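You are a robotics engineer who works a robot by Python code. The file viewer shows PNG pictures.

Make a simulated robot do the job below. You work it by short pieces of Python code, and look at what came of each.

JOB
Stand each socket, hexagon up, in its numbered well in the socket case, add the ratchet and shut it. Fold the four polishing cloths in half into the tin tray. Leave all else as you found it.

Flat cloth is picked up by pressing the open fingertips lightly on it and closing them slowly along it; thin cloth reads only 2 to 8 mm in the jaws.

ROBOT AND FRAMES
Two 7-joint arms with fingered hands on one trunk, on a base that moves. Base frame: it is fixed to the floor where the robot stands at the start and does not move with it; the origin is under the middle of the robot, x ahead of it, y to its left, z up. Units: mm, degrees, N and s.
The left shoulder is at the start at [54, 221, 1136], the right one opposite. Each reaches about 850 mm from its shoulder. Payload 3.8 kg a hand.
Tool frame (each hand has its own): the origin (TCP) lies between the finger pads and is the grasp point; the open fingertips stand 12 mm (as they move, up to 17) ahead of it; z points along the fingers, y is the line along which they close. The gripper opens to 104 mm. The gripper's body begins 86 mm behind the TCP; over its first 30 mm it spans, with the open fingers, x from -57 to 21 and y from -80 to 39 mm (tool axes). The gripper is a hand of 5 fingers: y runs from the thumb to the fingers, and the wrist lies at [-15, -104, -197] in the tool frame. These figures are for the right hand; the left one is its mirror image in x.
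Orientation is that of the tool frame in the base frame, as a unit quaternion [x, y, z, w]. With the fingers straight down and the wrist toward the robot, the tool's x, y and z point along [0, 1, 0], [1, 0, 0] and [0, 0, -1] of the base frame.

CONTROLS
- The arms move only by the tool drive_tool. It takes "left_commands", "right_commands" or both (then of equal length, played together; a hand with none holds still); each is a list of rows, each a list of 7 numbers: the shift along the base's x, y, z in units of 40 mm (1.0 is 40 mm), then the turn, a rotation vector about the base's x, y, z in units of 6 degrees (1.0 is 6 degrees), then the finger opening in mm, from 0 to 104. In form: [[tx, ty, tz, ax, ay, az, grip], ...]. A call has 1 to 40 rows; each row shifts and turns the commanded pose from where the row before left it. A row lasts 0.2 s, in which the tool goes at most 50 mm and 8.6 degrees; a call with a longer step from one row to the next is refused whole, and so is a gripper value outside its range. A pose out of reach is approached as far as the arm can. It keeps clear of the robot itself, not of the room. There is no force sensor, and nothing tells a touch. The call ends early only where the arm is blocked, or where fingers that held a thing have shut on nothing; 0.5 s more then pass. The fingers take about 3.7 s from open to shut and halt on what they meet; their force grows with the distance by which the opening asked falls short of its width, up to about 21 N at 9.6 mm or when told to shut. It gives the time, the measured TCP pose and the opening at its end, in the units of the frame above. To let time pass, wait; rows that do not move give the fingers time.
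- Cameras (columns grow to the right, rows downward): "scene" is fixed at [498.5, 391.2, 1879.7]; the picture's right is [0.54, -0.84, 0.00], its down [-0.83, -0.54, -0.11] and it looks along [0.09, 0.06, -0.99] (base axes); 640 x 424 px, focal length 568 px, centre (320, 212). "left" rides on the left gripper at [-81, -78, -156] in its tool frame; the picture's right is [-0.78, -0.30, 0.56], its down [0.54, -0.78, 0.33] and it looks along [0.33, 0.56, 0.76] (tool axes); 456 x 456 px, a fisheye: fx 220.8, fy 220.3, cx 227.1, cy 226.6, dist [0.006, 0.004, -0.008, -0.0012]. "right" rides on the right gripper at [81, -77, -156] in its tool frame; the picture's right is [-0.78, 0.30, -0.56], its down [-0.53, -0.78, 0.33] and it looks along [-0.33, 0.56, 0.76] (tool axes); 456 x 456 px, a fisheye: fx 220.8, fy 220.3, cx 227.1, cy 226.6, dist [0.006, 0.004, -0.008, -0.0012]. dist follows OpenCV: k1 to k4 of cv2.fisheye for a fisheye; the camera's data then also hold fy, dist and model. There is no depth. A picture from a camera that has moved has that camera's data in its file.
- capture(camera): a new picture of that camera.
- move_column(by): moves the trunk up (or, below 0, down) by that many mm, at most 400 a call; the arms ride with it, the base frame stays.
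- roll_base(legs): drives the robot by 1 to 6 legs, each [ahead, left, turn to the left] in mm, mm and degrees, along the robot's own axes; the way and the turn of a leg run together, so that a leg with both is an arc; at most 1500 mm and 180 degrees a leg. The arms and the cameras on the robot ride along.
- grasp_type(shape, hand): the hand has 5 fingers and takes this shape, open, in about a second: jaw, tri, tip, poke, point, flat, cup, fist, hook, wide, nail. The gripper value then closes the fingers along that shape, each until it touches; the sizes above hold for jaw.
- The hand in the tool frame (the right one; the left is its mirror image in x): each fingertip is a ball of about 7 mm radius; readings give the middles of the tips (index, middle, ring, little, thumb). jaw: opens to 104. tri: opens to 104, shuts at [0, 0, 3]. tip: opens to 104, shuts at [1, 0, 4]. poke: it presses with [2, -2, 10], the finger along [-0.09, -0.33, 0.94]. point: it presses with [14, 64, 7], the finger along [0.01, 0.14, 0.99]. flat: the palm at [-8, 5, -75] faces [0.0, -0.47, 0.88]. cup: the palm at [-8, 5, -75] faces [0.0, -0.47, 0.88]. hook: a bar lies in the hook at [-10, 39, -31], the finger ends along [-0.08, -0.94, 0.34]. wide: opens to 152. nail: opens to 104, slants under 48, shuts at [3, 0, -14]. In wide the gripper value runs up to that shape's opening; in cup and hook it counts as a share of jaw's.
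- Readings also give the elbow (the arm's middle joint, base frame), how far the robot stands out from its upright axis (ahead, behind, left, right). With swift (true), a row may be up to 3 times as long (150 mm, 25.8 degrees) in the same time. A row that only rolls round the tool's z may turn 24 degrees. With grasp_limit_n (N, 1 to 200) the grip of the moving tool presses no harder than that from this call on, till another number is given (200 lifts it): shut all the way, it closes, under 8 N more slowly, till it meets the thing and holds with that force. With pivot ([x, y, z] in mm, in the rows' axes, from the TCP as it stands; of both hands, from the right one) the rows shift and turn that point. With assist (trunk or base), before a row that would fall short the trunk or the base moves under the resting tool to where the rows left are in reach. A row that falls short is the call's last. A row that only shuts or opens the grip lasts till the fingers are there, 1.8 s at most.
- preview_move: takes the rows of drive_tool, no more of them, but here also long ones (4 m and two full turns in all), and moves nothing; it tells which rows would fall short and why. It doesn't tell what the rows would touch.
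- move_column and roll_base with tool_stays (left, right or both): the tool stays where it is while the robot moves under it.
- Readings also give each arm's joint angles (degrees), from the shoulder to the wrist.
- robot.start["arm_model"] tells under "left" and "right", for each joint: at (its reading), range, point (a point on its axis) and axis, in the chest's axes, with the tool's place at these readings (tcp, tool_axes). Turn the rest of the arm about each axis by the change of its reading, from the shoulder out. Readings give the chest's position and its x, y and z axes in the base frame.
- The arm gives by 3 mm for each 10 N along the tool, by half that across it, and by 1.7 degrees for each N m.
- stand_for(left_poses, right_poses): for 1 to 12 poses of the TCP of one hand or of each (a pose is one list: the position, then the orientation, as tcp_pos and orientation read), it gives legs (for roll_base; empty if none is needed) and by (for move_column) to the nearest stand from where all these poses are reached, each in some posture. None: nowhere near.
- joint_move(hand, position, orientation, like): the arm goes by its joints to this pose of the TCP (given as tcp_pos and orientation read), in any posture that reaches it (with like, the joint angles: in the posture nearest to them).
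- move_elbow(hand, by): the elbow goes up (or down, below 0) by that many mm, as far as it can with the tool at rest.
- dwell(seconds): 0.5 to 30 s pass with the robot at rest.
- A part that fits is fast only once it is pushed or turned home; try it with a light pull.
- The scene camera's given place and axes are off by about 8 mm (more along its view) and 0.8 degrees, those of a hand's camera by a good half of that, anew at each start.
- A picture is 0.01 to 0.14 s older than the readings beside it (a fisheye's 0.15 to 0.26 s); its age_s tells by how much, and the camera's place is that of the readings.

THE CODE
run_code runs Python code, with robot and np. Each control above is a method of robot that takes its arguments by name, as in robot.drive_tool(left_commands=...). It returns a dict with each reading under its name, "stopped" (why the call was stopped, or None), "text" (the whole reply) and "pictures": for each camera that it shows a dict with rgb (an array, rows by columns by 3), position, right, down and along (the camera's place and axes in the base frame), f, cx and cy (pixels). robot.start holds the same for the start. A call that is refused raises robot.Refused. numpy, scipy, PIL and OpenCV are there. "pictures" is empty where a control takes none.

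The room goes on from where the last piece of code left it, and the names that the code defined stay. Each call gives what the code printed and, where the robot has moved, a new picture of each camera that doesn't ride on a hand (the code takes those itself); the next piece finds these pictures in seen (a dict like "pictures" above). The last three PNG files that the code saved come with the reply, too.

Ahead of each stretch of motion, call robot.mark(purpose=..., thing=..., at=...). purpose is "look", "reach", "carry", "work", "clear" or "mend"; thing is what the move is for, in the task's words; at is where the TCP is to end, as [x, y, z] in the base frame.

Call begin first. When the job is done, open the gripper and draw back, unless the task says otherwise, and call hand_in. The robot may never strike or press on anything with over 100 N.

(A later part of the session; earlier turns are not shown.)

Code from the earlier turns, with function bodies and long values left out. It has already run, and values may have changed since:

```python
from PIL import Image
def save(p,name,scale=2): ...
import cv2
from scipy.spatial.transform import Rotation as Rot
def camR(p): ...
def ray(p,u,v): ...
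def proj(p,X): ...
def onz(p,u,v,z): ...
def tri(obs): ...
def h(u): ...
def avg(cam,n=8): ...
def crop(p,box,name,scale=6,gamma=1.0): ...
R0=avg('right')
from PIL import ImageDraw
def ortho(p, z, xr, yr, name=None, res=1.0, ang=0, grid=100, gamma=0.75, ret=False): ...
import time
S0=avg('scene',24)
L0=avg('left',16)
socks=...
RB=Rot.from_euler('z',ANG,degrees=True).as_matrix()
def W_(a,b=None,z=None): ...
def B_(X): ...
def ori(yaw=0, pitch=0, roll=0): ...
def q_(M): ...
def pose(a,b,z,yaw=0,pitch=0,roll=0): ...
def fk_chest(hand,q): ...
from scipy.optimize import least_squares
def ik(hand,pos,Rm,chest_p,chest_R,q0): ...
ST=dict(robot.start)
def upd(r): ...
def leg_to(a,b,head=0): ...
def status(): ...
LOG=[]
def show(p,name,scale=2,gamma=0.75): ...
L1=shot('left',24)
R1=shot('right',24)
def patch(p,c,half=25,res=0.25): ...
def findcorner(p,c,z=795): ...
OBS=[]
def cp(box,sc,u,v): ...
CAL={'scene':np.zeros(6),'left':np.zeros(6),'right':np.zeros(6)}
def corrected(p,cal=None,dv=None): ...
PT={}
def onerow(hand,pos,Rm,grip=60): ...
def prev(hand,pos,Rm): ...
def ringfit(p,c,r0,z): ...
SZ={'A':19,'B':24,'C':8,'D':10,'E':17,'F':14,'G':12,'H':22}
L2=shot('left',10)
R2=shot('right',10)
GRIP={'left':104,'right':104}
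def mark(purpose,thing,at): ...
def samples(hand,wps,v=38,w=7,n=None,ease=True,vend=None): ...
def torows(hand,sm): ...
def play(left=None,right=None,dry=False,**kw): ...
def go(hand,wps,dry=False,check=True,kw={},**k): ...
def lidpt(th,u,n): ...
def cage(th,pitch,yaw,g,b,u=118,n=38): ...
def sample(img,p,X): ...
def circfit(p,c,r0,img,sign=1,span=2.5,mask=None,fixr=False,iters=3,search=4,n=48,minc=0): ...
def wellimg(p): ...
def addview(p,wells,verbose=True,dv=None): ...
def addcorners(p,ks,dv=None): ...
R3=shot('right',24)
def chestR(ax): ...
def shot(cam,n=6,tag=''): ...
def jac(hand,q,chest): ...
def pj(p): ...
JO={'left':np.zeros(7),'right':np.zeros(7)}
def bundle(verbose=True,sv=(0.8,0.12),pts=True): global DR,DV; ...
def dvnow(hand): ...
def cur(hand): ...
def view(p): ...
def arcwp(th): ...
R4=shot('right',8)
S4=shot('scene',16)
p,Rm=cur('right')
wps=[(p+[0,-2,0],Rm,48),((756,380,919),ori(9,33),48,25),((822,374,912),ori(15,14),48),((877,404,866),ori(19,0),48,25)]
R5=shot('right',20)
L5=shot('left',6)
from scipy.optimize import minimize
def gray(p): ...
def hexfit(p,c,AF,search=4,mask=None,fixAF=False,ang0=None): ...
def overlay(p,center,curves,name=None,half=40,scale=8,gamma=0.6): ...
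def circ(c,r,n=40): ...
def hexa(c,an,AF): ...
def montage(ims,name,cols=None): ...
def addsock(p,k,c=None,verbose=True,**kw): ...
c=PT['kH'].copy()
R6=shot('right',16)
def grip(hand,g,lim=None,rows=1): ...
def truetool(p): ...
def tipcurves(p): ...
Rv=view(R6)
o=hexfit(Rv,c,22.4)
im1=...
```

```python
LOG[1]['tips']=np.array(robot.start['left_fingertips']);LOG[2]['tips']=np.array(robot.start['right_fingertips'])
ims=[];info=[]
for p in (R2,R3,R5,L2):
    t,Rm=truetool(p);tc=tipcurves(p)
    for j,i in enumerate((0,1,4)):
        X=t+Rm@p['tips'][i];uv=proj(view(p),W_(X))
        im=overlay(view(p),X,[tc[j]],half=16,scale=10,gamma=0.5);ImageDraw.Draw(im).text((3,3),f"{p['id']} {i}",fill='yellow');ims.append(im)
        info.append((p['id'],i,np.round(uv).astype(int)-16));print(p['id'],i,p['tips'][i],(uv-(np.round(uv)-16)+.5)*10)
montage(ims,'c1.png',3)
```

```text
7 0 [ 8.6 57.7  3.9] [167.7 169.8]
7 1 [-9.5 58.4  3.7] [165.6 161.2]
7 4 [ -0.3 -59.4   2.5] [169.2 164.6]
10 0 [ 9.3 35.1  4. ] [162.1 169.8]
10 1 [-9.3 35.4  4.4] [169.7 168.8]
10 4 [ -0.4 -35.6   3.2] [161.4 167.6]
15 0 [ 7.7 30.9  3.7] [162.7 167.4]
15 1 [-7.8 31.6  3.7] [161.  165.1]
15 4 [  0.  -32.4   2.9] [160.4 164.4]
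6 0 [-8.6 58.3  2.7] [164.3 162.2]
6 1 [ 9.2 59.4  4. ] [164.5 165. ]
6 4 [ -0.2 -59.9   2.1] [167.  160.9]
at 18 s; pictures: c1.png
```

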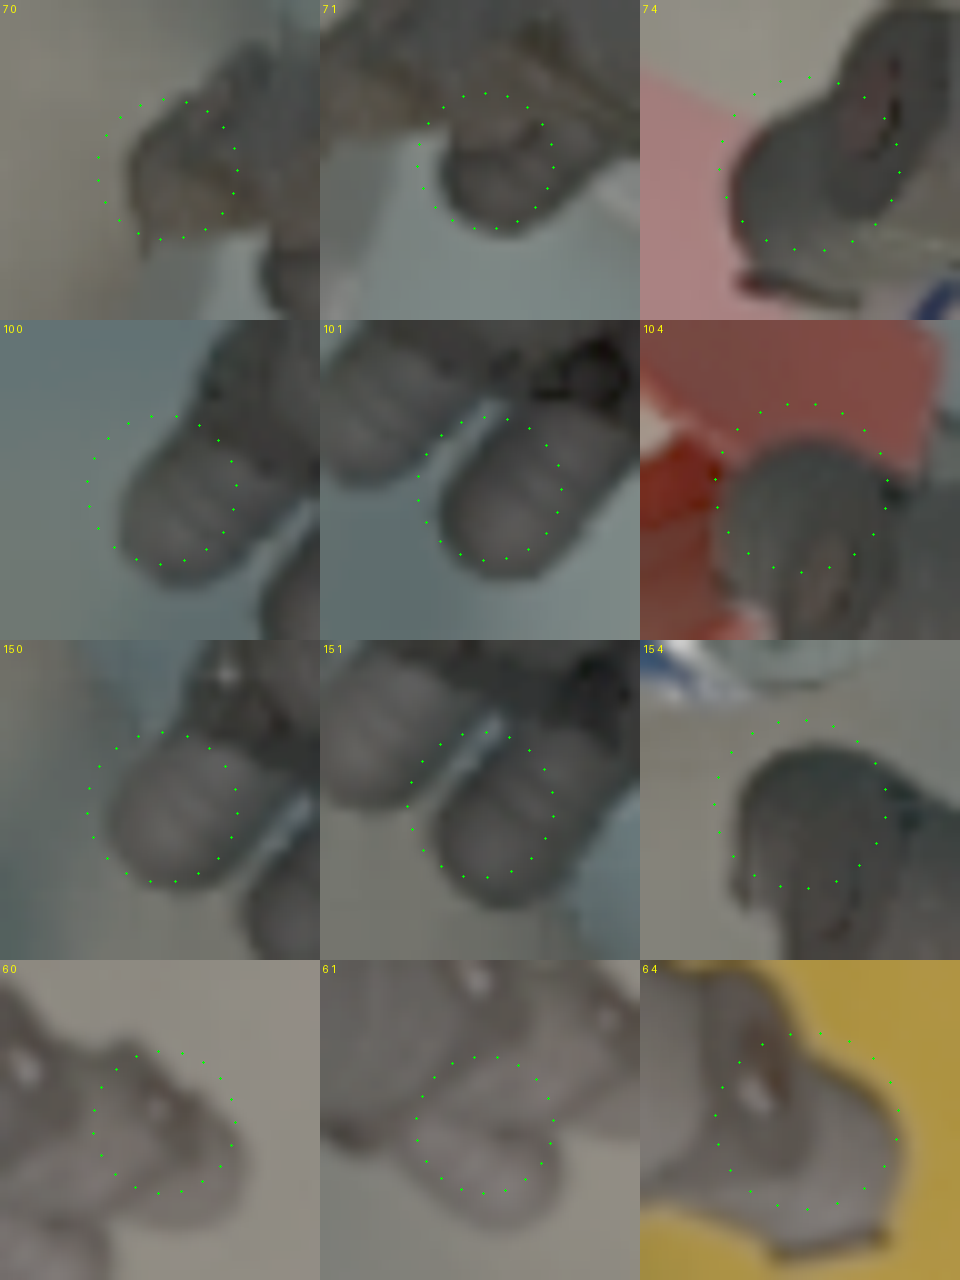

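```python
TIPOBS=[]
vals={(7,1):(185,175),(7,4):(172,197),(10,0):(188,203),(10,1):(187,196),(10,4):(165,200),(15,0):(180,182),(15,1):(183,203),(15,4):(180,186),(6,0):(178,205),(6,1):(177,208),(6,4):(182,200)}
for i,k,o in info:
    if (i,k) in vals: TIPOBS.append((i,k,o+np.array(vals[i,k])/10-.5))
def bundle(verbose=True,sv=(0.8,0.12),pts=False,last=99):
    global DV,DR
    flat=lambda k:k[:2] in('g_','p_','o_','y_')
    from collections import Counter
    cnt=Counter(o[1] for o in OBS)
    names=sorted(k for k in cnt if cnt[k]>1 or flat(k))
    ob=[o for o in OBS if o[1] in names]
    vids=sorted({o[0] for o in ob if LOG[o[0]]['cam']!='scene'})
    X0=[]
    for k in names:
        if k in PT: X0.append(PT[k]);continue
        oo=[(view(LOG[o[0]]),o[2],o[3]) for o in ob if o[1]==k]
        X0.append(B_(onz(oo[0][0],oo[0][1],oo[0][2],802) if flat(k) else tri(oo)[0]))
    x0=np.r_[CAL['scene'],CAL['left'],CAL['right'],JO['left'],JO['right'],np.ravel([DR.get(i,np.zeros(6)) for i in vids]),np.ravel(X0)]
    byv={}
    for o in ob: byv.setdefault(o[0],[]).append(o)
    idx={i:np.array([names.index(o[1]) for o in v]) for i,v in byv.items()}
    uvs={i:np.array([o[2:5] for o in v]) for i,v in byv.items()}
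    groups=[[j for j,k in enumerate(names) if flat(k)]]+[[j for j,k in enumerate(names) if k.startswith(s)] for s in('w','c_','n','s_')]
    def unpack(x):
        cal={'scene':x[:6],'left':x[6:12],'right':x[12:18]};jo={'left':x[18:25],'right':x[25:32]}
        dr={i:x[32+6*j:38+6*j] for j,i in enumerate(vids)}
        dv={i:dr[i]+pj(LOG[i])@jo[LOG[i]['cam']] for i in vids}
        return cal,jo,dr,dv,x[32+6*len(vids):].reshape(-1,3)
    cache={}
    def cc(i,cal,dv):
        key=(i,cal[LOG[i]['cam']].tobytes(),None if dv is None else dv.tobytes())
        if key not in cache:
            q=corrected(LOG[i],cal,dv);cache[key]=q
        return cache[key]
    def f(x):
        cal,jo,dr,dv,X=unpack(x);r=[];XW=W_(X)
        for i in byv:
            r.append(((proj(cc(i,cal,dv.get(i)),XW[idx[i]])-uvs[i][:,:2])/uvs[i][:,2:]).ravel())
        for i,k,uv in TIPOBS:
            p=LOG[i];r.append((proj(cc(i,cal,None),p['tcp']+p['Rt']@p['tips'][k])-uv)/0.7)
        r.append(cal['scene']/np.array([6,6,10,.6,.6,.6]))
        for c in('left','right'): r.append(cal[c]/np.array([3,3,4,.35,.35,.35]));r.append(jo[c]/0.3)
        for i in vids: r.append(dr[i]/np.array([sv[0]]*3+[sv[1]]*3))
        for g in groups:
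            if g: r.append((X[g,2]-X[g,2].mean())/0.15)
        return np.concatenate(r)
    rs=least_squares(f,x0,loss='soft_l1',f_scale=2,max_nfev=12)
    cal,jo,DR,DV,X=unpack(rs.x);CAL.update(cal);JO.update(jo)
    for k,x in zip(names,X): PT[k]=x
    if verbose:
        a2=lambda x:np.array2string(x,precision=2)
        for c in cal: print(c,a2(cal[c]),a2(jo[c]) if c in jo else '')
        for i in sorted(byv)[-last:]:
            e=proj(corrected(LOG[i],cal,DV.get(i)),W_(X[idx[i]]))-uvs[i][:,:2]
            print(i,LOG[i]['cam'],'rms',round(float(np.sqrt((e**2).mean())),2),*([a2(np.r_[B_(DV[i][:3]),B_(DV[i][3:])]),'res',a2(np.r_[B_(DR[i][:3]),B_(DR[i][3:])])] if i in DV else []),[(names[j],np.round(x,1).tolist()) for j,x in zip(idx[i],e) if np.abs(x).max()>1])
        if pts: print({k:np.round(PT[k],1).tolist() for k in names})
addsock(R6,'G')
# outline of the top of H in R6, by hand from the overlay
Rv=view(R6);u0=np.round(proj(Rv,W_(c))).astype(int)-45
OBS.append((R6['id'],'kH',*(u0+np.array([360,366])/8-.5),0.6))
t0=time.time();bundle(pts=True);print(time.time()-t0)
t,Rm=truetool(R6);print('H in tool',Rm.T@(PT['kH']-t),t)
```

```text
G 17 right [786.7 344.3 833. ] [ 0.  12.4 25. ]
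scene [ 2.48  5.91  7.3   0.33 -0.78 -0.55] 
left [-1.72 -6.64  3.07 -0.17 -0.13 -0.18] [-0.18 -0.27  0.03 -0.45 -0.3  -0.18  0.21]
right [-0.4  -3.5   1.95  0.07  0.02 -0.32] [ 0.39 -0.01  0.12  0.17  0.43  0.19  0.08]
0 scene rms 0.24 []
1 left rms 0.16 [ 0.72  3.94 -1.17 -0.23  0.48  0.85] res [ 0.05  0.38  1.24  0.04 -0.03  0.01] []
2 right rms 0.08 [-1.61  1.46  3.88  0.13 -0.04  0.19] res [-0.21 -0.19  0.32  0.01  0.02  0.03] []
3 left rms 0.3 [-1.45  3.14 -2.41 -0.51  0.35  0.84] res [-0.71 -0.4   0.02 -0.07 -0.02  0.01] [('l_il', [1.9, 0.4])]
4 right rms 0.2 [-2.85 -0.18  4.27  0.14 -0.    0.2 ] res [-0.92 -1.18  0.71 -0.    0.01  0.05] []
6 left rms 0.12 [ 0.62  2.62 -4.17 -0.56  0.49  0.72] res [ 0.99  0.11 -1.46  0.03  0.06  0.03] []
7 right rms 0.11 [-1.2   1.23  1.54  0.04 -0.04  0.21] res [ 0.94  0.42 -1.61 -0.04 -0.05  0.09] []
10 right rms 0.15 [-1.42  2.34  4.48  0.43  0.04 -0.15] res [ 0.01  0.01 -0.02  0.05  0.02 -0.29] []
14 scene rms 0.19 []
15 right rms 0.16 [-0.48  2.91  5.57  0.43  0.04  0.17] res [ 0.06  0.13  0.92 -0.03  0.04  0.07] []
17 right rms 0.53 [-0.41  3.2   4.17  0.51 -0.04 -0.01] res [-0.13  0.45 -0.49  0.03 -0.05 -0.08] [('kH', [1.0, 0.2])]
{'bl_l': [855.1, 580.5, 843.6], 'bl_r': [856.6, 482.7, 842.7], 'c_br': [818.7, 405.2, 815.0], 'c_fl': [687.7, 754.5, 815.0], 'c_fr': [691.8, 403.2, 815.0], 'd_head': [855.6, 663.0, 842.2], 'g_fl': [654.1, 244.8, 802.8], 'g_fr': [647.3, -4.2, 802.8], 'g_nl': [402.7, 253.2, 802.8], 'g_nr': [395.8, 4.7, 802.8], 'kA': [544.9, -38.3, 838.7], 'kB': [469.8, -31.2, 841.7], 'kC': [395.8, 202.8, 828.9], 'kD': [435.7, 270.3, 833.2], 'kE': [622.7, 265.7, 837.9], 'kF': [475.0, 558.0, 835.7], 'kG': [789.1, 345.7, 834.1], 'kH': [880.0, 405.7, 839.4], 'l_il': [851.4, 754.6, 946.1], 'l_ir': [857.0, 405.8, 943.2],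 'l_ol': [880.1, 755.4, 937.5], 'l_or': [885.0, 406.9, 936.1], 'n10': [865.0, 698.1, 884.2], 'n12': [865.3, 663.1, 884.2], 'n14': [865.7, 625.4, 884.2], 'n17': [866.6, 584.9, 884.2], 'n19': [867.1, 540.7, 884.2], 'n22': [867.8, 493.5, 884.2], 'n24': [868.4, 442.9, 884.2], 'n8': [864.8, 730.5, 884.2], 'o_fl': [651.2, 821.1, 802.8], 'o_fr': [640.5, 573.1, 802.8], 'o_nl': [400.0, 834.7, 802.8], 'o_nr': [389.4, 586.8, 802.8], 'p_fl': [647.4, 538.7, 802.8], 'p_fr': [649.8, 289.6, 802.8], 'p_nl': [395.9, 539.5, 802.8], 'p_nr': [397.3, 289.9, 802.8], 's_tfr': [732.0, 480.4, 809.0], 's_tnr': [710.0, 479.2, 809.0], 'tab_l': [873.8, 606.7, 954.7], 'tab_r': [874.9, 557.0, 954.9], 'w10': [783.9, 697.3, 817.9], 'w12': [784.2, 662.3, 817.9], 'w14': [784.6, 624.7, 817.9], 'w17': [784.7, 583.9, 817.9], 'w19': [785.2, 539.7, 817.9], 'w22': [785.5, 492.6, 817.8], 'w24': [786.2, 442.1, 817.8], 'w8': [783.4, 729.7, 817.8], 'y_fr': [646.3, 871.3, 802.8], 'y_nl': [389.6, 1113.0, 802.8], 'y_nr': [395.4, 866.5, 802.8]}
1.4410321712493896
H in tool [ 0.4  2.4 -4.3] [877.8 404.6 835.1]
at 18 s; pictures: none, as the robot has not moved
```

```python
def nudge(hand,d,g=None,n=1,rot=(0,0,0),hold=0,**kw):
    g=GRIP[hand] if g is None else g
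    row=[*[float(x) for x in W_(np.array(d,float))/40/n],*[float(x) for x in W_(np.array(rot,float))/6/n],g]
    r=upd(robot.drive_tool(**{hand+'_commands':[row]*n+[[0,0,0,0,0,0,g]]*hold},**kw));GRIP[hand]=g
    print(hand,'true',cur(hand)[0],'grip',ST[hand+'_grip_width'],'t',ST['time']);return r
nudge('right',(1.6,0.8,-1.2),g=0,hold=1,grasp_limit_n=8);print(ST['right_fingertips'])
R7=shot('right',20);Rv=view(R7);c=PT['kH'].copy();t,Rm=truetool(R7)
im1=overlay(Rv,c,[(circ(c,16),'yellow'),(circ([c[0],c[1],801.8],16),'cyan')]+tipcurves(R7),half=45,scale=8);im1.save('c1.png')
```

```text
right true [879.4 404.5 834.1] grip 27.6 t 19.3
[[9.5, 21.5, 3.7], [-9.1, 21.1, 4.1], [-24.1, -7.2, -55.0], [-37.2, -8.6, -62.4], [0.1, -22.1, 2.9]]
at 19 s; pictures: scene, c1.png
```

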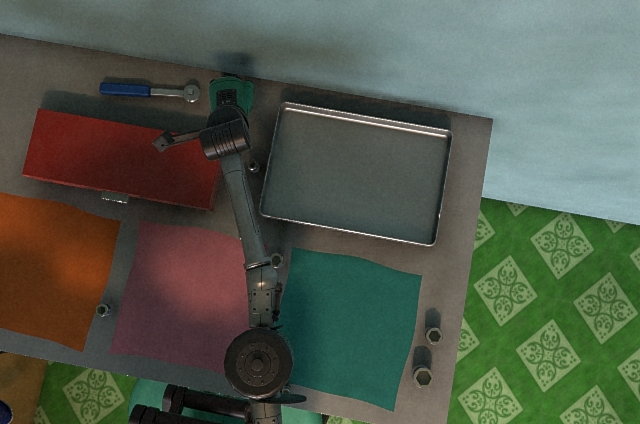

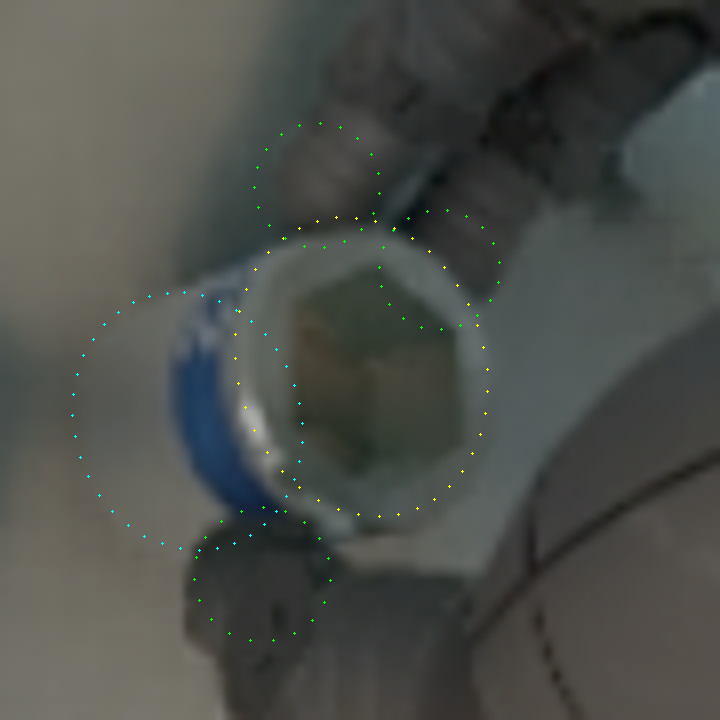

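```python
Sv=view(S4);Rv=view(R5);bx=(0,20)
# ratchet: silhouette points in the right camera and the scene
def tr(ob): X,e=tri(ob);return B_(X),e
print('head top centre',tr([(Sv,*cp(bx,5,959,366)),(Rv,*cp((50,95),9,1007,993))]))
print('handle front top mid',tr([(Sv,*cp(bx,5,749,353)),(Rv,*cp((50,95),9,560,540))]))
print('handle end top mid',tr([(Sv,*cp(bx,5,500,337)),(Rv,*cp((50,95),9,178,130))]))
for z in(817,819):
  print(z,[B_(onz(Rv,*cp((50,95),9,u,v),z))[:2] for u,v in[(125,165),(230,102),(608,495),(500,572)]])
print('bottom edge',[B_(onz(Rv,*cp((50,95),9,u,v),804))[:2] for u,v in[(125,232),(485,630)]])
def toolortho(p,x,name=None,yr=(-90,70),zr=(-120,25),res=0.25):
    t,Rm=truetool(p);yy=np.arange(yr[0],yr[1],res);zz=np.arange(zr[0],zr[1],res);Z,Y=np.meshgrid(zz,yy,indexing='ij')
    X=t+np.stack([np.full_like(Y,x),Y,Z],-1)@Rm.T;uv=proj(view(p),W_(X)).astype(np.float32)
    im=cv2.remap(p['rgb'],uv[...,0],uv[...,1],cv2.INTER_CUBIC);im=Image.fromarray((255*(im/255.)**.55).astype(np.uint8));d=ImageDraw.Draw(im,'RGBA')
    for y in range(yr[0]+10,yr[1],20): d.line([((y-yr[0])/res,0),((y-yr[0])/res,im.height)],fill=(255,255,0,70));d.text(((y-yr[0])/res+2,2),str(y),fill='yellow')
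    for z in range(zr[0],zr[1],20): d.line([(0,(z-zr[0])/res),(im.width,(z-zr[0])/res)],fill=(255,255,0,70));d.text((2,(z-zr[0])/res+2),str(z),fill='yellow')
    return im
montage([toolortho(R4,0),toolortho(R4,9)],'c1.png')
RG=np.array([893.5,587.,812.])
pr,Rr=cur('right')
smR=samples('right',[(pr+[0,0,30],None,0,18),((835,345,905),ori(17,0),0),((745,305,925),ori(15,0),0)])
smL=samples('left',[((690,720,985),ori(0,0),44),((880,600,900),ori(7,0),44),((RG[0],RG[1],850),ori(7.2,0),44,22)])
print(len(smR),len(smL));play(left=smL,right=smR,dry=True)
```

```text
head top centre (array([907.2, 491.7, 813.9]), [0.1, 0.1])
handle front top mid (array([895.8, 572.4, 817.1]), [1.0, 1.0])
handle end top mid (array([885.6, 669.4, 813.5]), [0.1, 0.1])
817 [array([874.4, 663.1]), array([893.3, 667.6]), array([905. , 576.4]), array([886. , 573.1])]
819 [array([873.5, 661.2]), array([892.2, 665.5]), array([903.8, 575.2]), array([885., 572.])]
bottom edge [array([874.6, 662.7]), array([885.8, 573.5])]
9 18
18 rows: ['every row is in reach']
at 19 s; pictures: scene, c1.png
```

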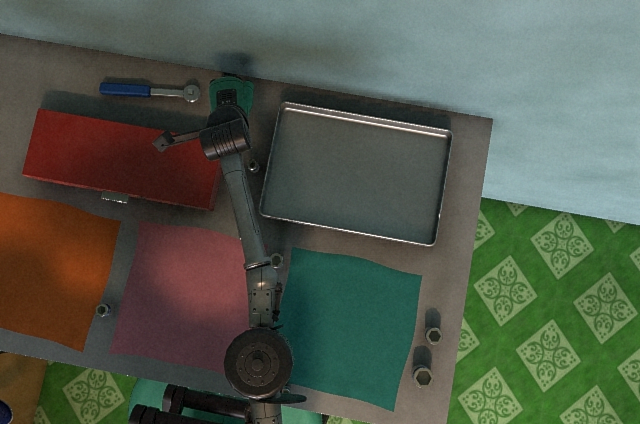

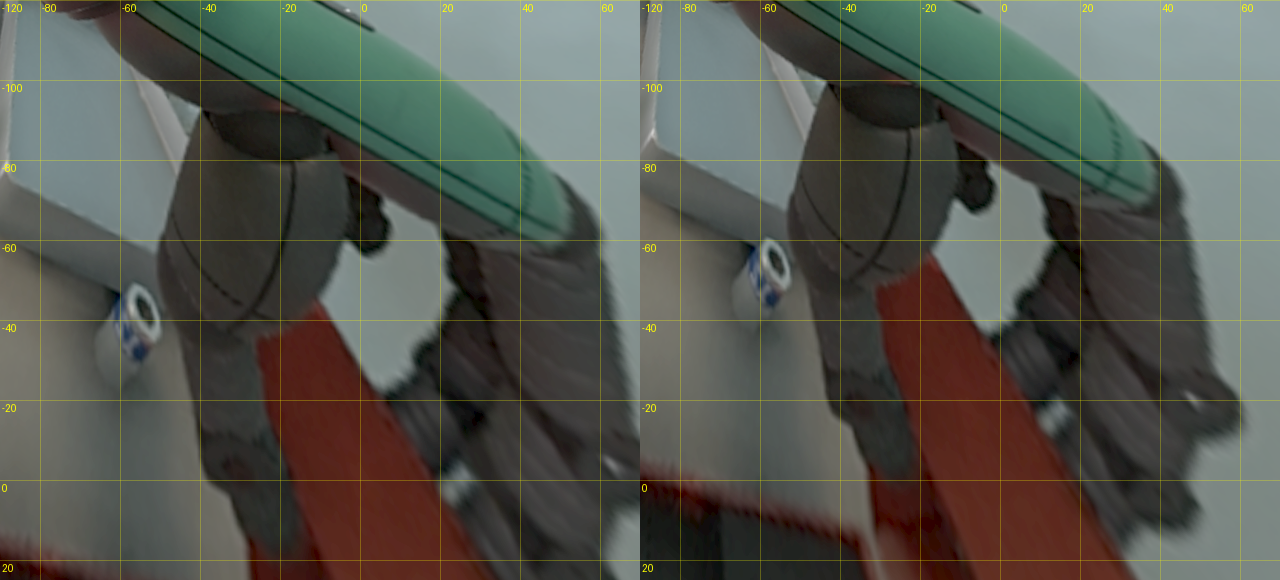

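```python
RG=np.array([898.3,553.,812.5])
smL=samples('left',[((690,720,985),ori(0,0),34),((875,585,900),ori(7,0),34),((RG[0],RG[1],845),ori(7.5,0),34,22)])
mark('reach','ratchet',RG)
play(left=smL,right=smR);status()
L6=shot('left',20);show(L6,'c1.png');crop(L6,(130,170,330,370),'c2.png',6,0.6)
R8=shot('right',12);show(R8,'c3.png')
```

```text
["left joints allow a turn about the tool's z of: [40.0, -30.0]", "right joints allow a turn about the tool's z of: [120.0, -20.0]"]
t 24.8 base [115.7 379.7] 0.0 chest [ 157.6  378.4 1066.3] bow 14.5
left [897.9 551.5 847.8] yaw/pitch/roll [6.6 0.2 0.6] grip 35.0 tri q [ 87.4  12.6 -46.   44.   31.5 -69.8  27.5] elb [478.9 641.4 991.1]
right [745.9 302.2 920.2] yaw/pitch/roll [14.7 -0.1 -0.4] grip 24.7 tri q [ 112.6   36.8  -90.5   93.4 -109.3   67.3 -133.7] elb [ 443.9    5.8 1092.1]
at 25 s; pictures: scene, c1.png, c2.png, c3.png
```

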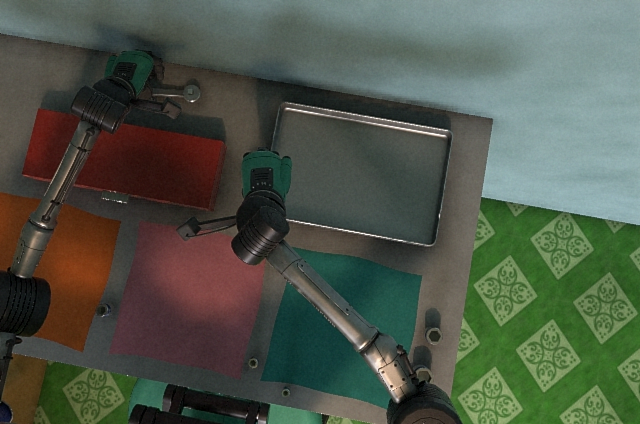

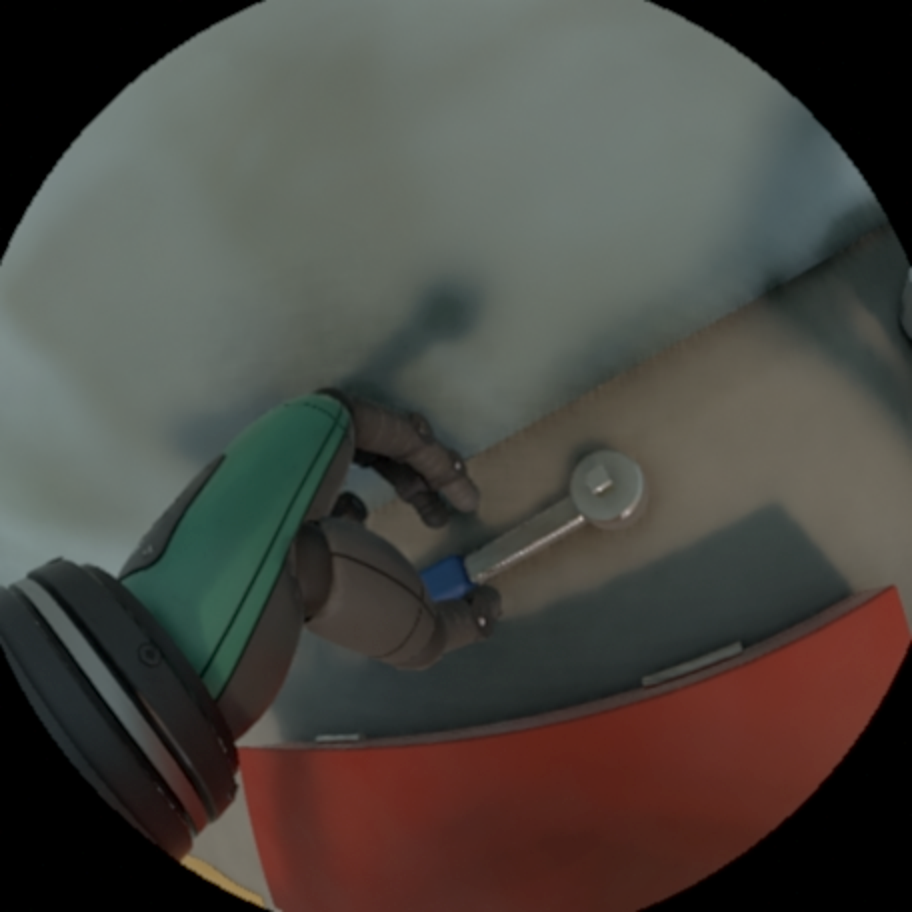

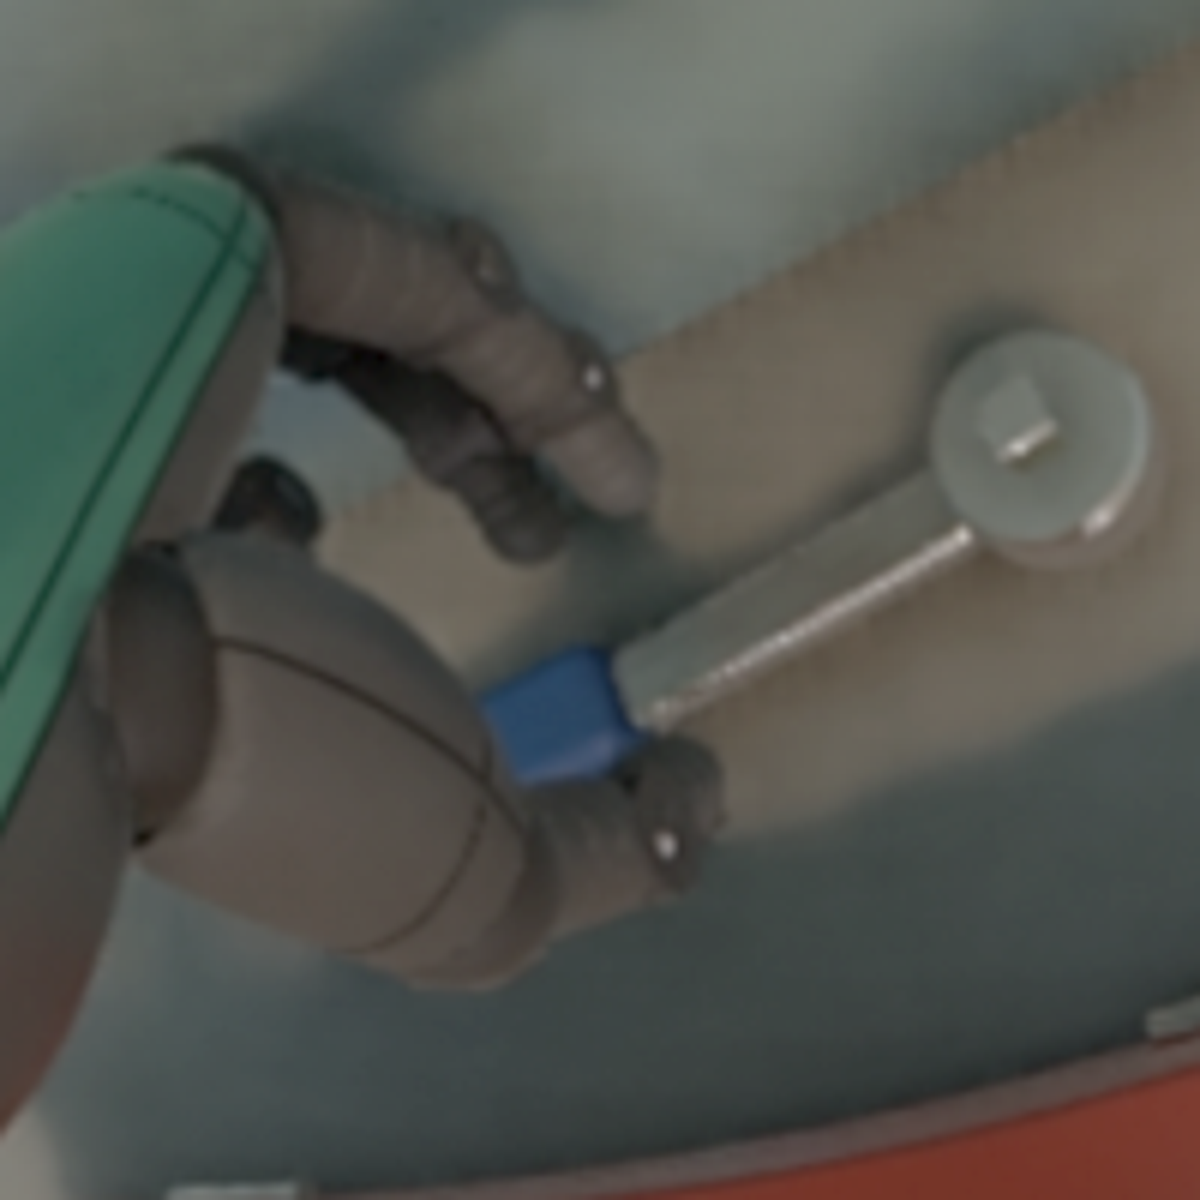

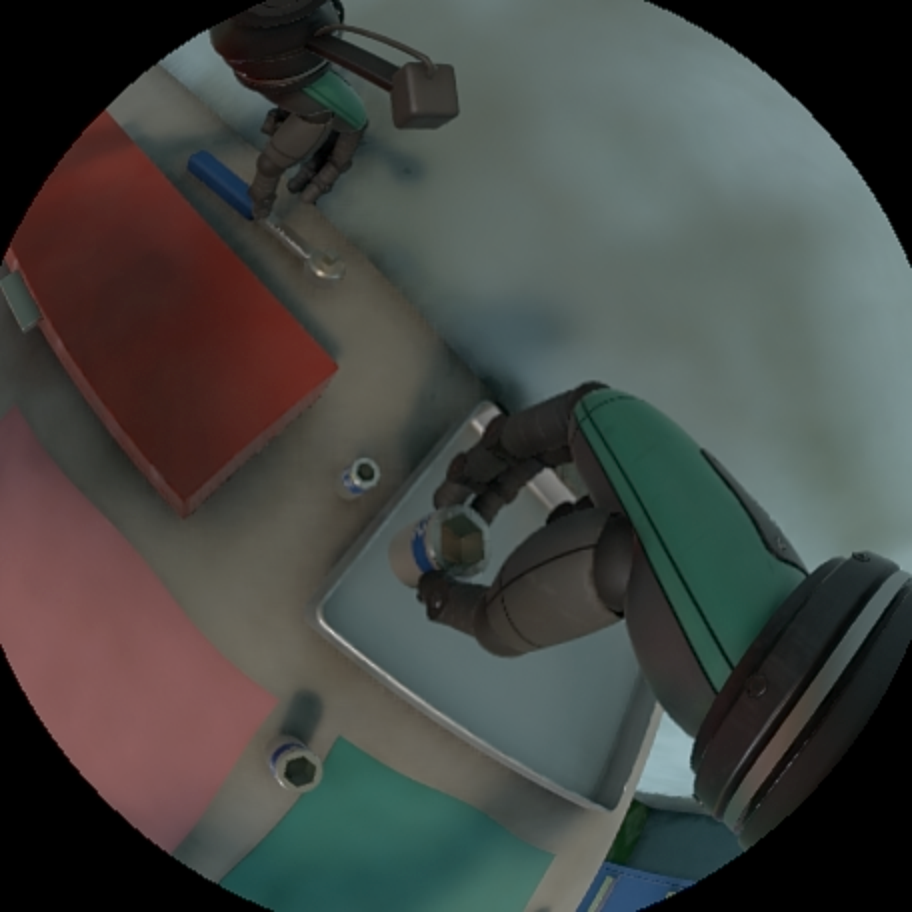

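```python
print(ST['right_fingertips'],ST['left_fingertips'])
R8=shot('right',20)
def inhand(p,cen,r,H,tilt=(0,0)):
    t,Rm=truetool(p);ax=Rot.from_rotvec(np.radians([tilt[0],tilt[1],0])).as_matrix()
    top=t+Rm@(np.array(cen)+circ([0,0,0],r)@ax.T).T.T@np.eye(3) if False else t+(np.array(cen)+circ([0,0,0],r)@ax.T)@Rm.T
    bot=t+(np.array(cen)+circ([0,0,H],r)@ax.T)@Rm.T
    return [(top,'yellow'),(bot,'cyan')]
ims=[]
for p in(R7,R8):
    t,Rm=truetool(p)
    ims.append(overlay(view(p),t+Rm@np.array([0,0,5]),inhand(p,(0,0.6,-5.3),15.7,38.5)+tipcurves(p),half=45,scale=8))
montage(ims,'c1.png')
Lv=view(L6)
print('head',tr([(Sv,*cp(bx,5,959,366)),(Rv,*cp((50,95),9,1007,993)),(Lv,*cp((130,170),6,1040,437))]),B_(onz(Lv,*cp((130,170),6,1040,437),814)))
print('shaft near edge at handle',tr([(Rv,*cp((50,95),9,535,600)),(Lv,*cp((130,170),6,645,720))]))
print('shaft near edge at head',tr([(Rv,*cp((50,95),9,880,940)),(Lv,*cp((130,170),6,968,533))]))
print('shaft far edge at handle',tr([(Rv,*cp((50,95),9,612,555)),(Lv,*cp((130,170),6,615,655))]))
print(cur('left')[0])
```

```text
[[9.7, 19.6, 4.3], [-9.1, 21.1, 4.1], [-25.1, -5.2, -65.4], [-37.3, -4.6, -70.6], [-0.5, -19.9, 2.7]] [[-8.5, 23.9, 4.0], [9.1, 24.2, 4.4], [25.5, -7.0, -54.9], [36.7, -8.2, -60.6], [0.3, -25.0, 3.3]]
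head (array([906.8, 490.8, 815.2]), [0.5, 0.7, 1.2]) [907.5 489.8 814. ]
shaft near edge at handle (array([893.2, 572.3, 805. ]), [1.1, 1.1])
shaft near edge at head (array([899.5, 506.4, 810.9]), [0.5, 0.5])
shaft far edge at handle (array([904.9, 572.4, 808.2]), [0.2, 0.2])
[896.6 551.7 843.3]
at 25 s; pictures: c1.png
```

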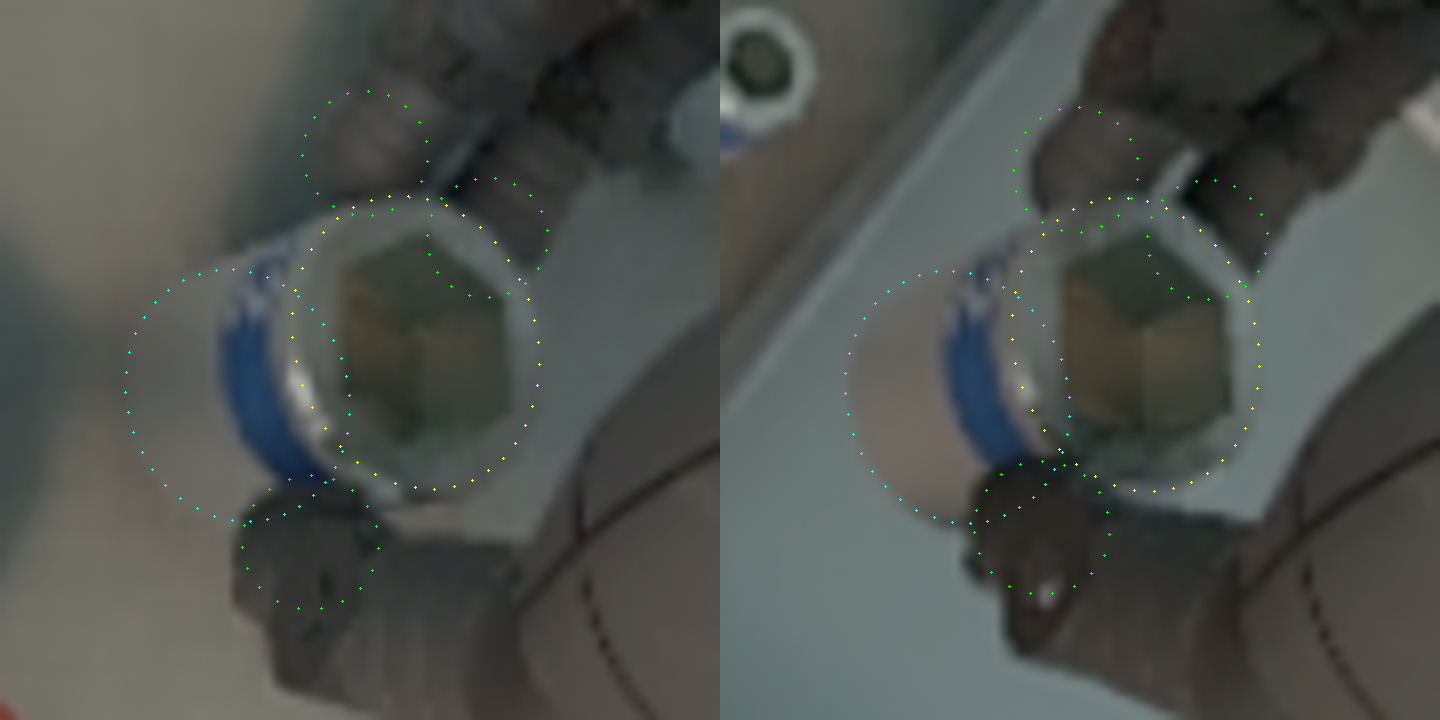

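```python
RG=np.array([894.6,586.,813.2])
mark('reach','ratchet',RG)
go('left',[((895.5,578,828),ori(7,0),35,16),(RG,ori(7,0),35,10)]);print(cur('left')[0])
L7=shot('left',10);R9=shot('right',10)
t,Rm=truetool(L7)
im=overlay(view(L7),t,tipcurves(L7),half=60,scale=6)
montage([im,overlay(view(R9),t,[],half=40,scale=9)],'c1.png')
```

```text
6 rows: ['every row is in reach']
["left joints allow a turn about the tool's z of: [40.0, -40.0]"]
[894.5 585.4 813.1]
at 26 s; pictures: scene, c1.png
```

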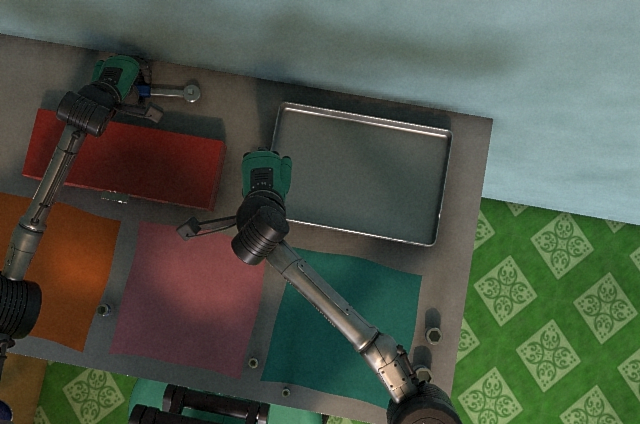

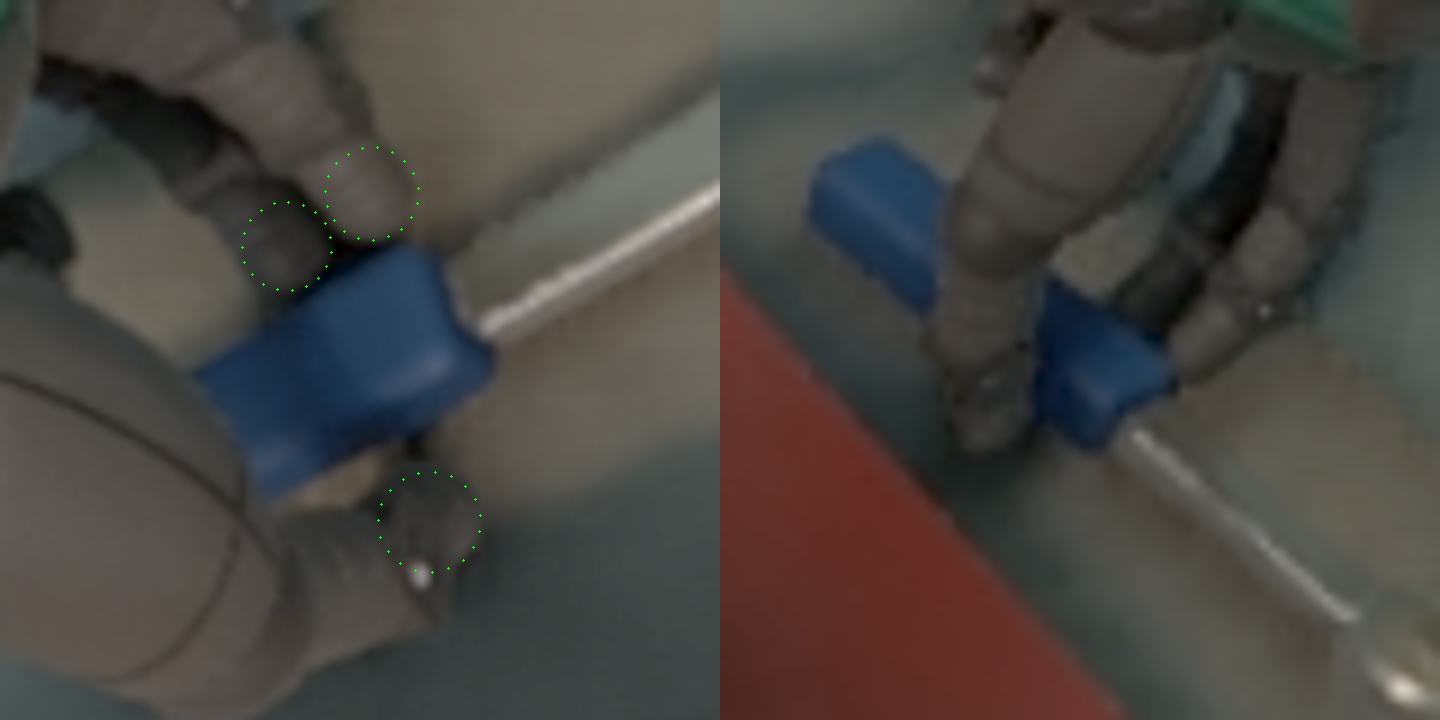

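```python
nudge('left',(0.2,2,0),g=0,hold=2,grasp_limit_n=20);print(ST['left_fingertips'])
L8=shot('left',6)
RD=np.array([752,830,813.6])
mark('carry','ratchet',RD)
p,_=cur('left');go('left',[(p+[0,0,30],None,0,12)])
L9=shot('left',6);R9=shot('right',8);print(ST['left_grip_width'],ST['left_fingertips'])
ims=[]
for q in(L8,L9):
    t,Rm=truetool(q);ims.append(overlay(view(q),t+[0,-30,0],tipcurves(q),half=90,scale=4))
montage(ims,'c1.png');overlay(view(R9),t+[0,-10,0],[],'c2.png',half=60,scale=8)
```

```text
left true [895.1 587.4 813.7] grip 19.8 t 27.5
[[-9.1, 17.8, 4.7], [9.1, 18.7, 3.7], [25.5, -7.0, -54.9], [36.7, -8.2, -60.6], [-0.3, -17.4, 2.5]]
4 rows: ['every row is in reach']
["left joints allow a turn about the tool's z of: [40.0, -40.0]"]
17.9 [[-8.2, 16.4, 4.4], [8.2, 15.8, 3.6], [23.6, -6.8, -63.8], [36.3, -7.9, -68.6], [-0.1, -15.6, 1.7]]
at 29 s; pictures: scene, c1.png, c2.png
```

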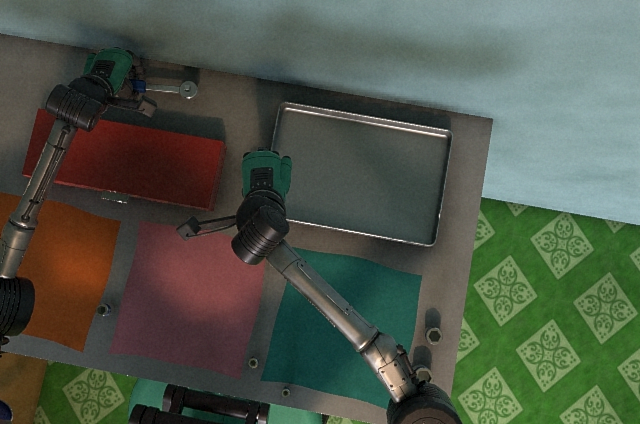

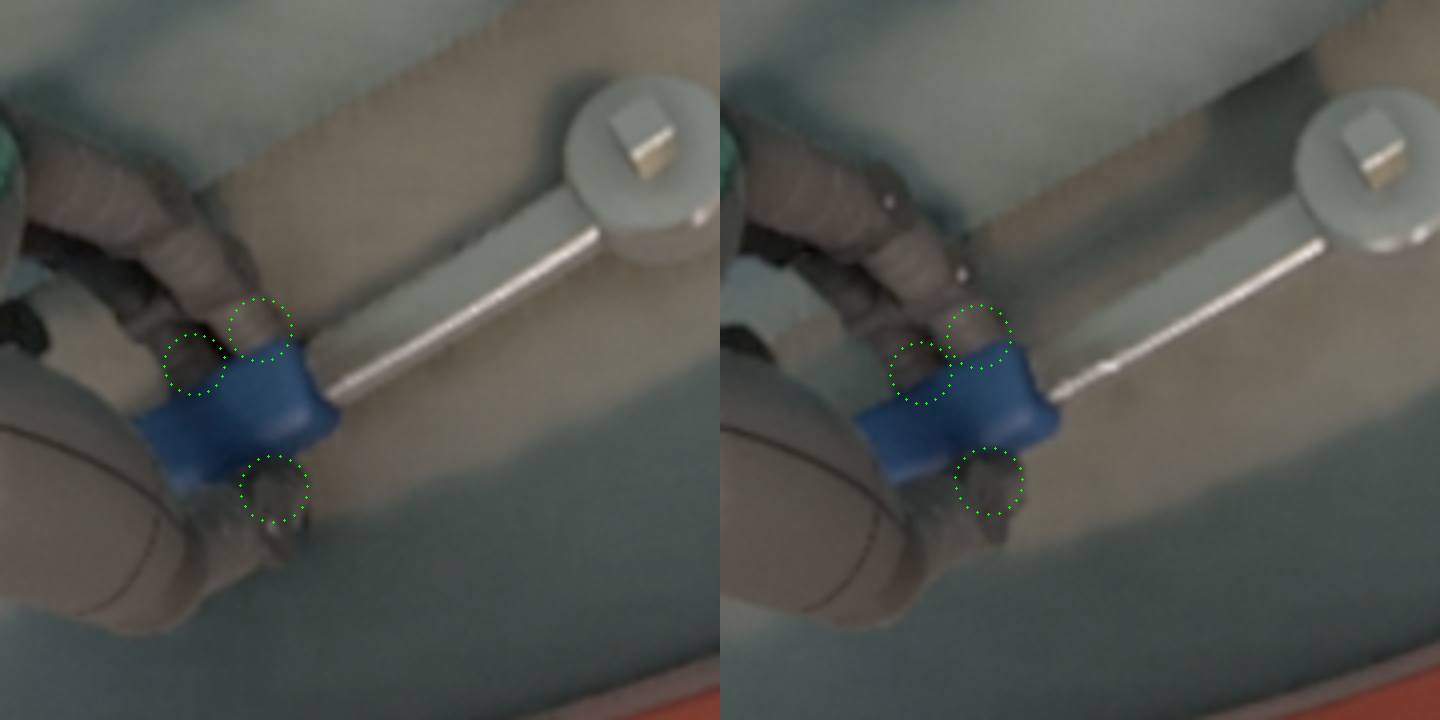

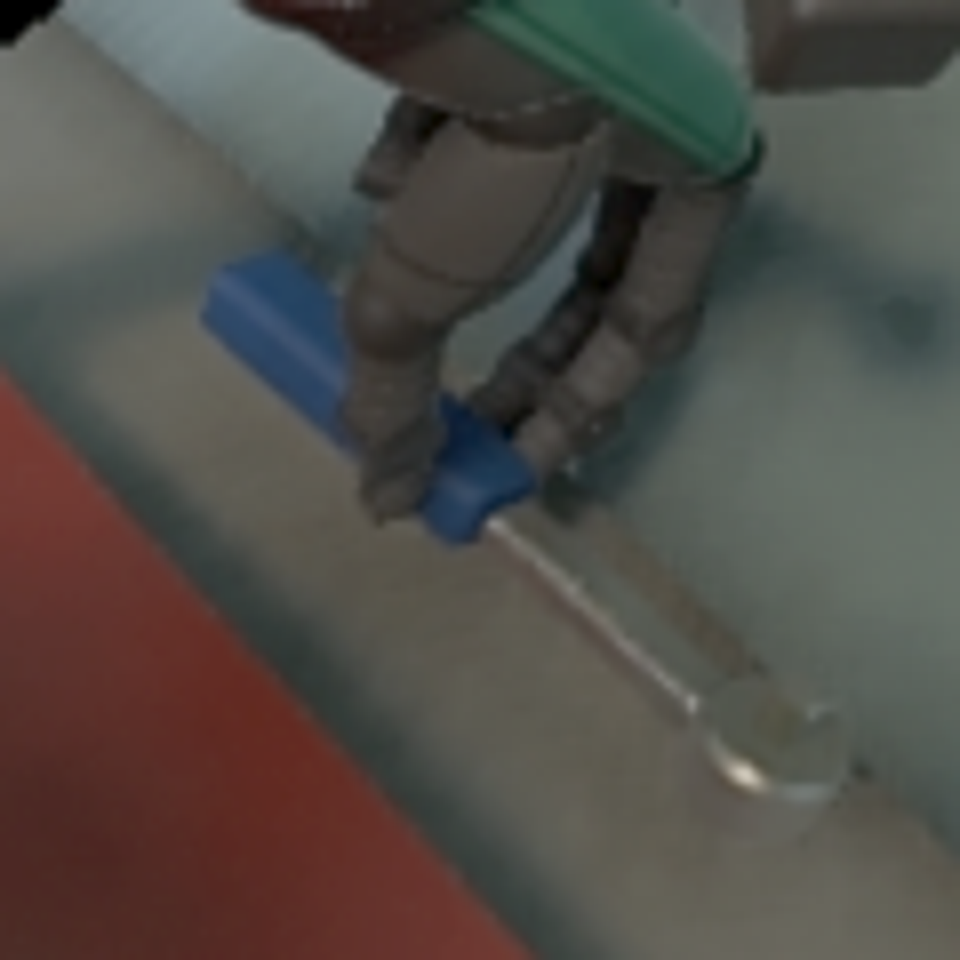

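```python
wps=[((885,610,880),ori(10,0),0),((830,730,888),ori(48,0),0),((762,822,862),ori(98,0),0),((752,830,830),ori(105,0),0,25),((752,830,814.3),ori(105,0),0,9)]
go('left',wps);status();print(cur('left')[0])
L10=shot('left',8);show(L10,'c1.png')
```

```text
19 rows: ['every row is in reach']
["left joints allow a turn about the tool's z of: [170.0, -20.0]"]
t 32.9 base [115.7 379.7] 0.0 chest [ 157.8  378.7 1066.3] bow 14.5
left [753.3 829.7 819.1] yaw/pitch/roll [104.8   0.5  -0.3] grip 17.7 tri q [  78.3   31.2  -37.9   52.5   10.5 -112.4   99. ] elb [439.6 734.8 963.1]
right [746.2 302.5 920.1] yaw/pitch/roll [14.7 -0.1 -0.4] grip 25.5 tri q [ 112.6   36.8  -90.5   93.4 -109.3   67.3 -133.7] elb [ 443.9    5.8 1092.1]
[751.7 829.5 815.7]
at 33 s; pictures: scene, c1.png
```

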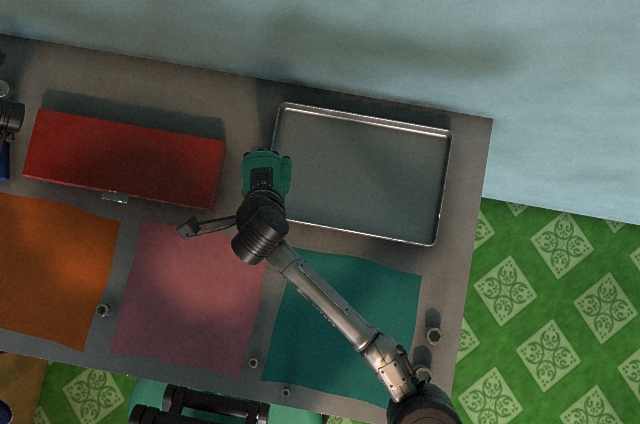

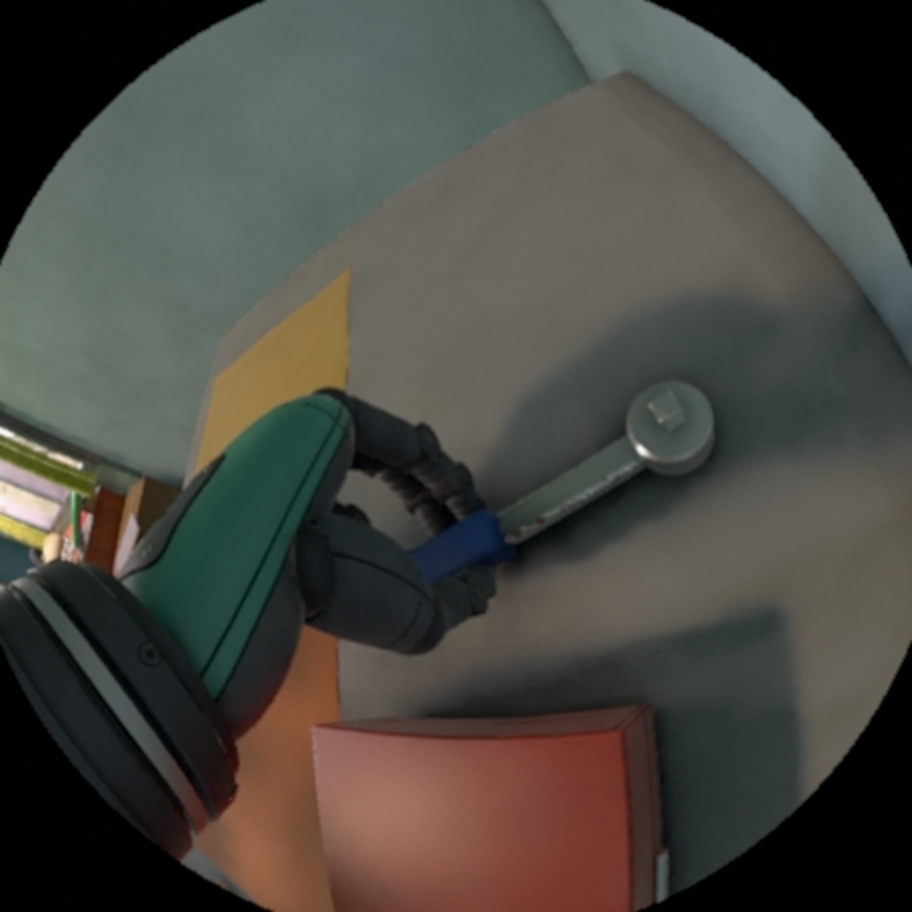

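```python
nudge('left',(0,0,-1.7))
mark('clear','ratchet',(752,830,850))
grip('left',34)
S5=shot('scene',16);Sv=view(S5)
crop(S5,(90,180,140,215),'c1.png',20,0.6);crop(R8,(0,120,50,180),'c2.png',14,0.6);crop(L5,(335,105,385,145),'c3.png',18,0.6)
```

```text
left true [751.2 829.6 814. ] grip 17.7 t 33.3
grip 33.8 [[-8.2, 23.8, 3.7], [9.3, 23.8, 4.0], [25.1, -6.4, -57.0], [37.1, -7.9, -63.7], [0.0, -25.8, 2.6]] t 34.8
at 35 s; pictures: scene, c1.png, c2.png, c3.png
```

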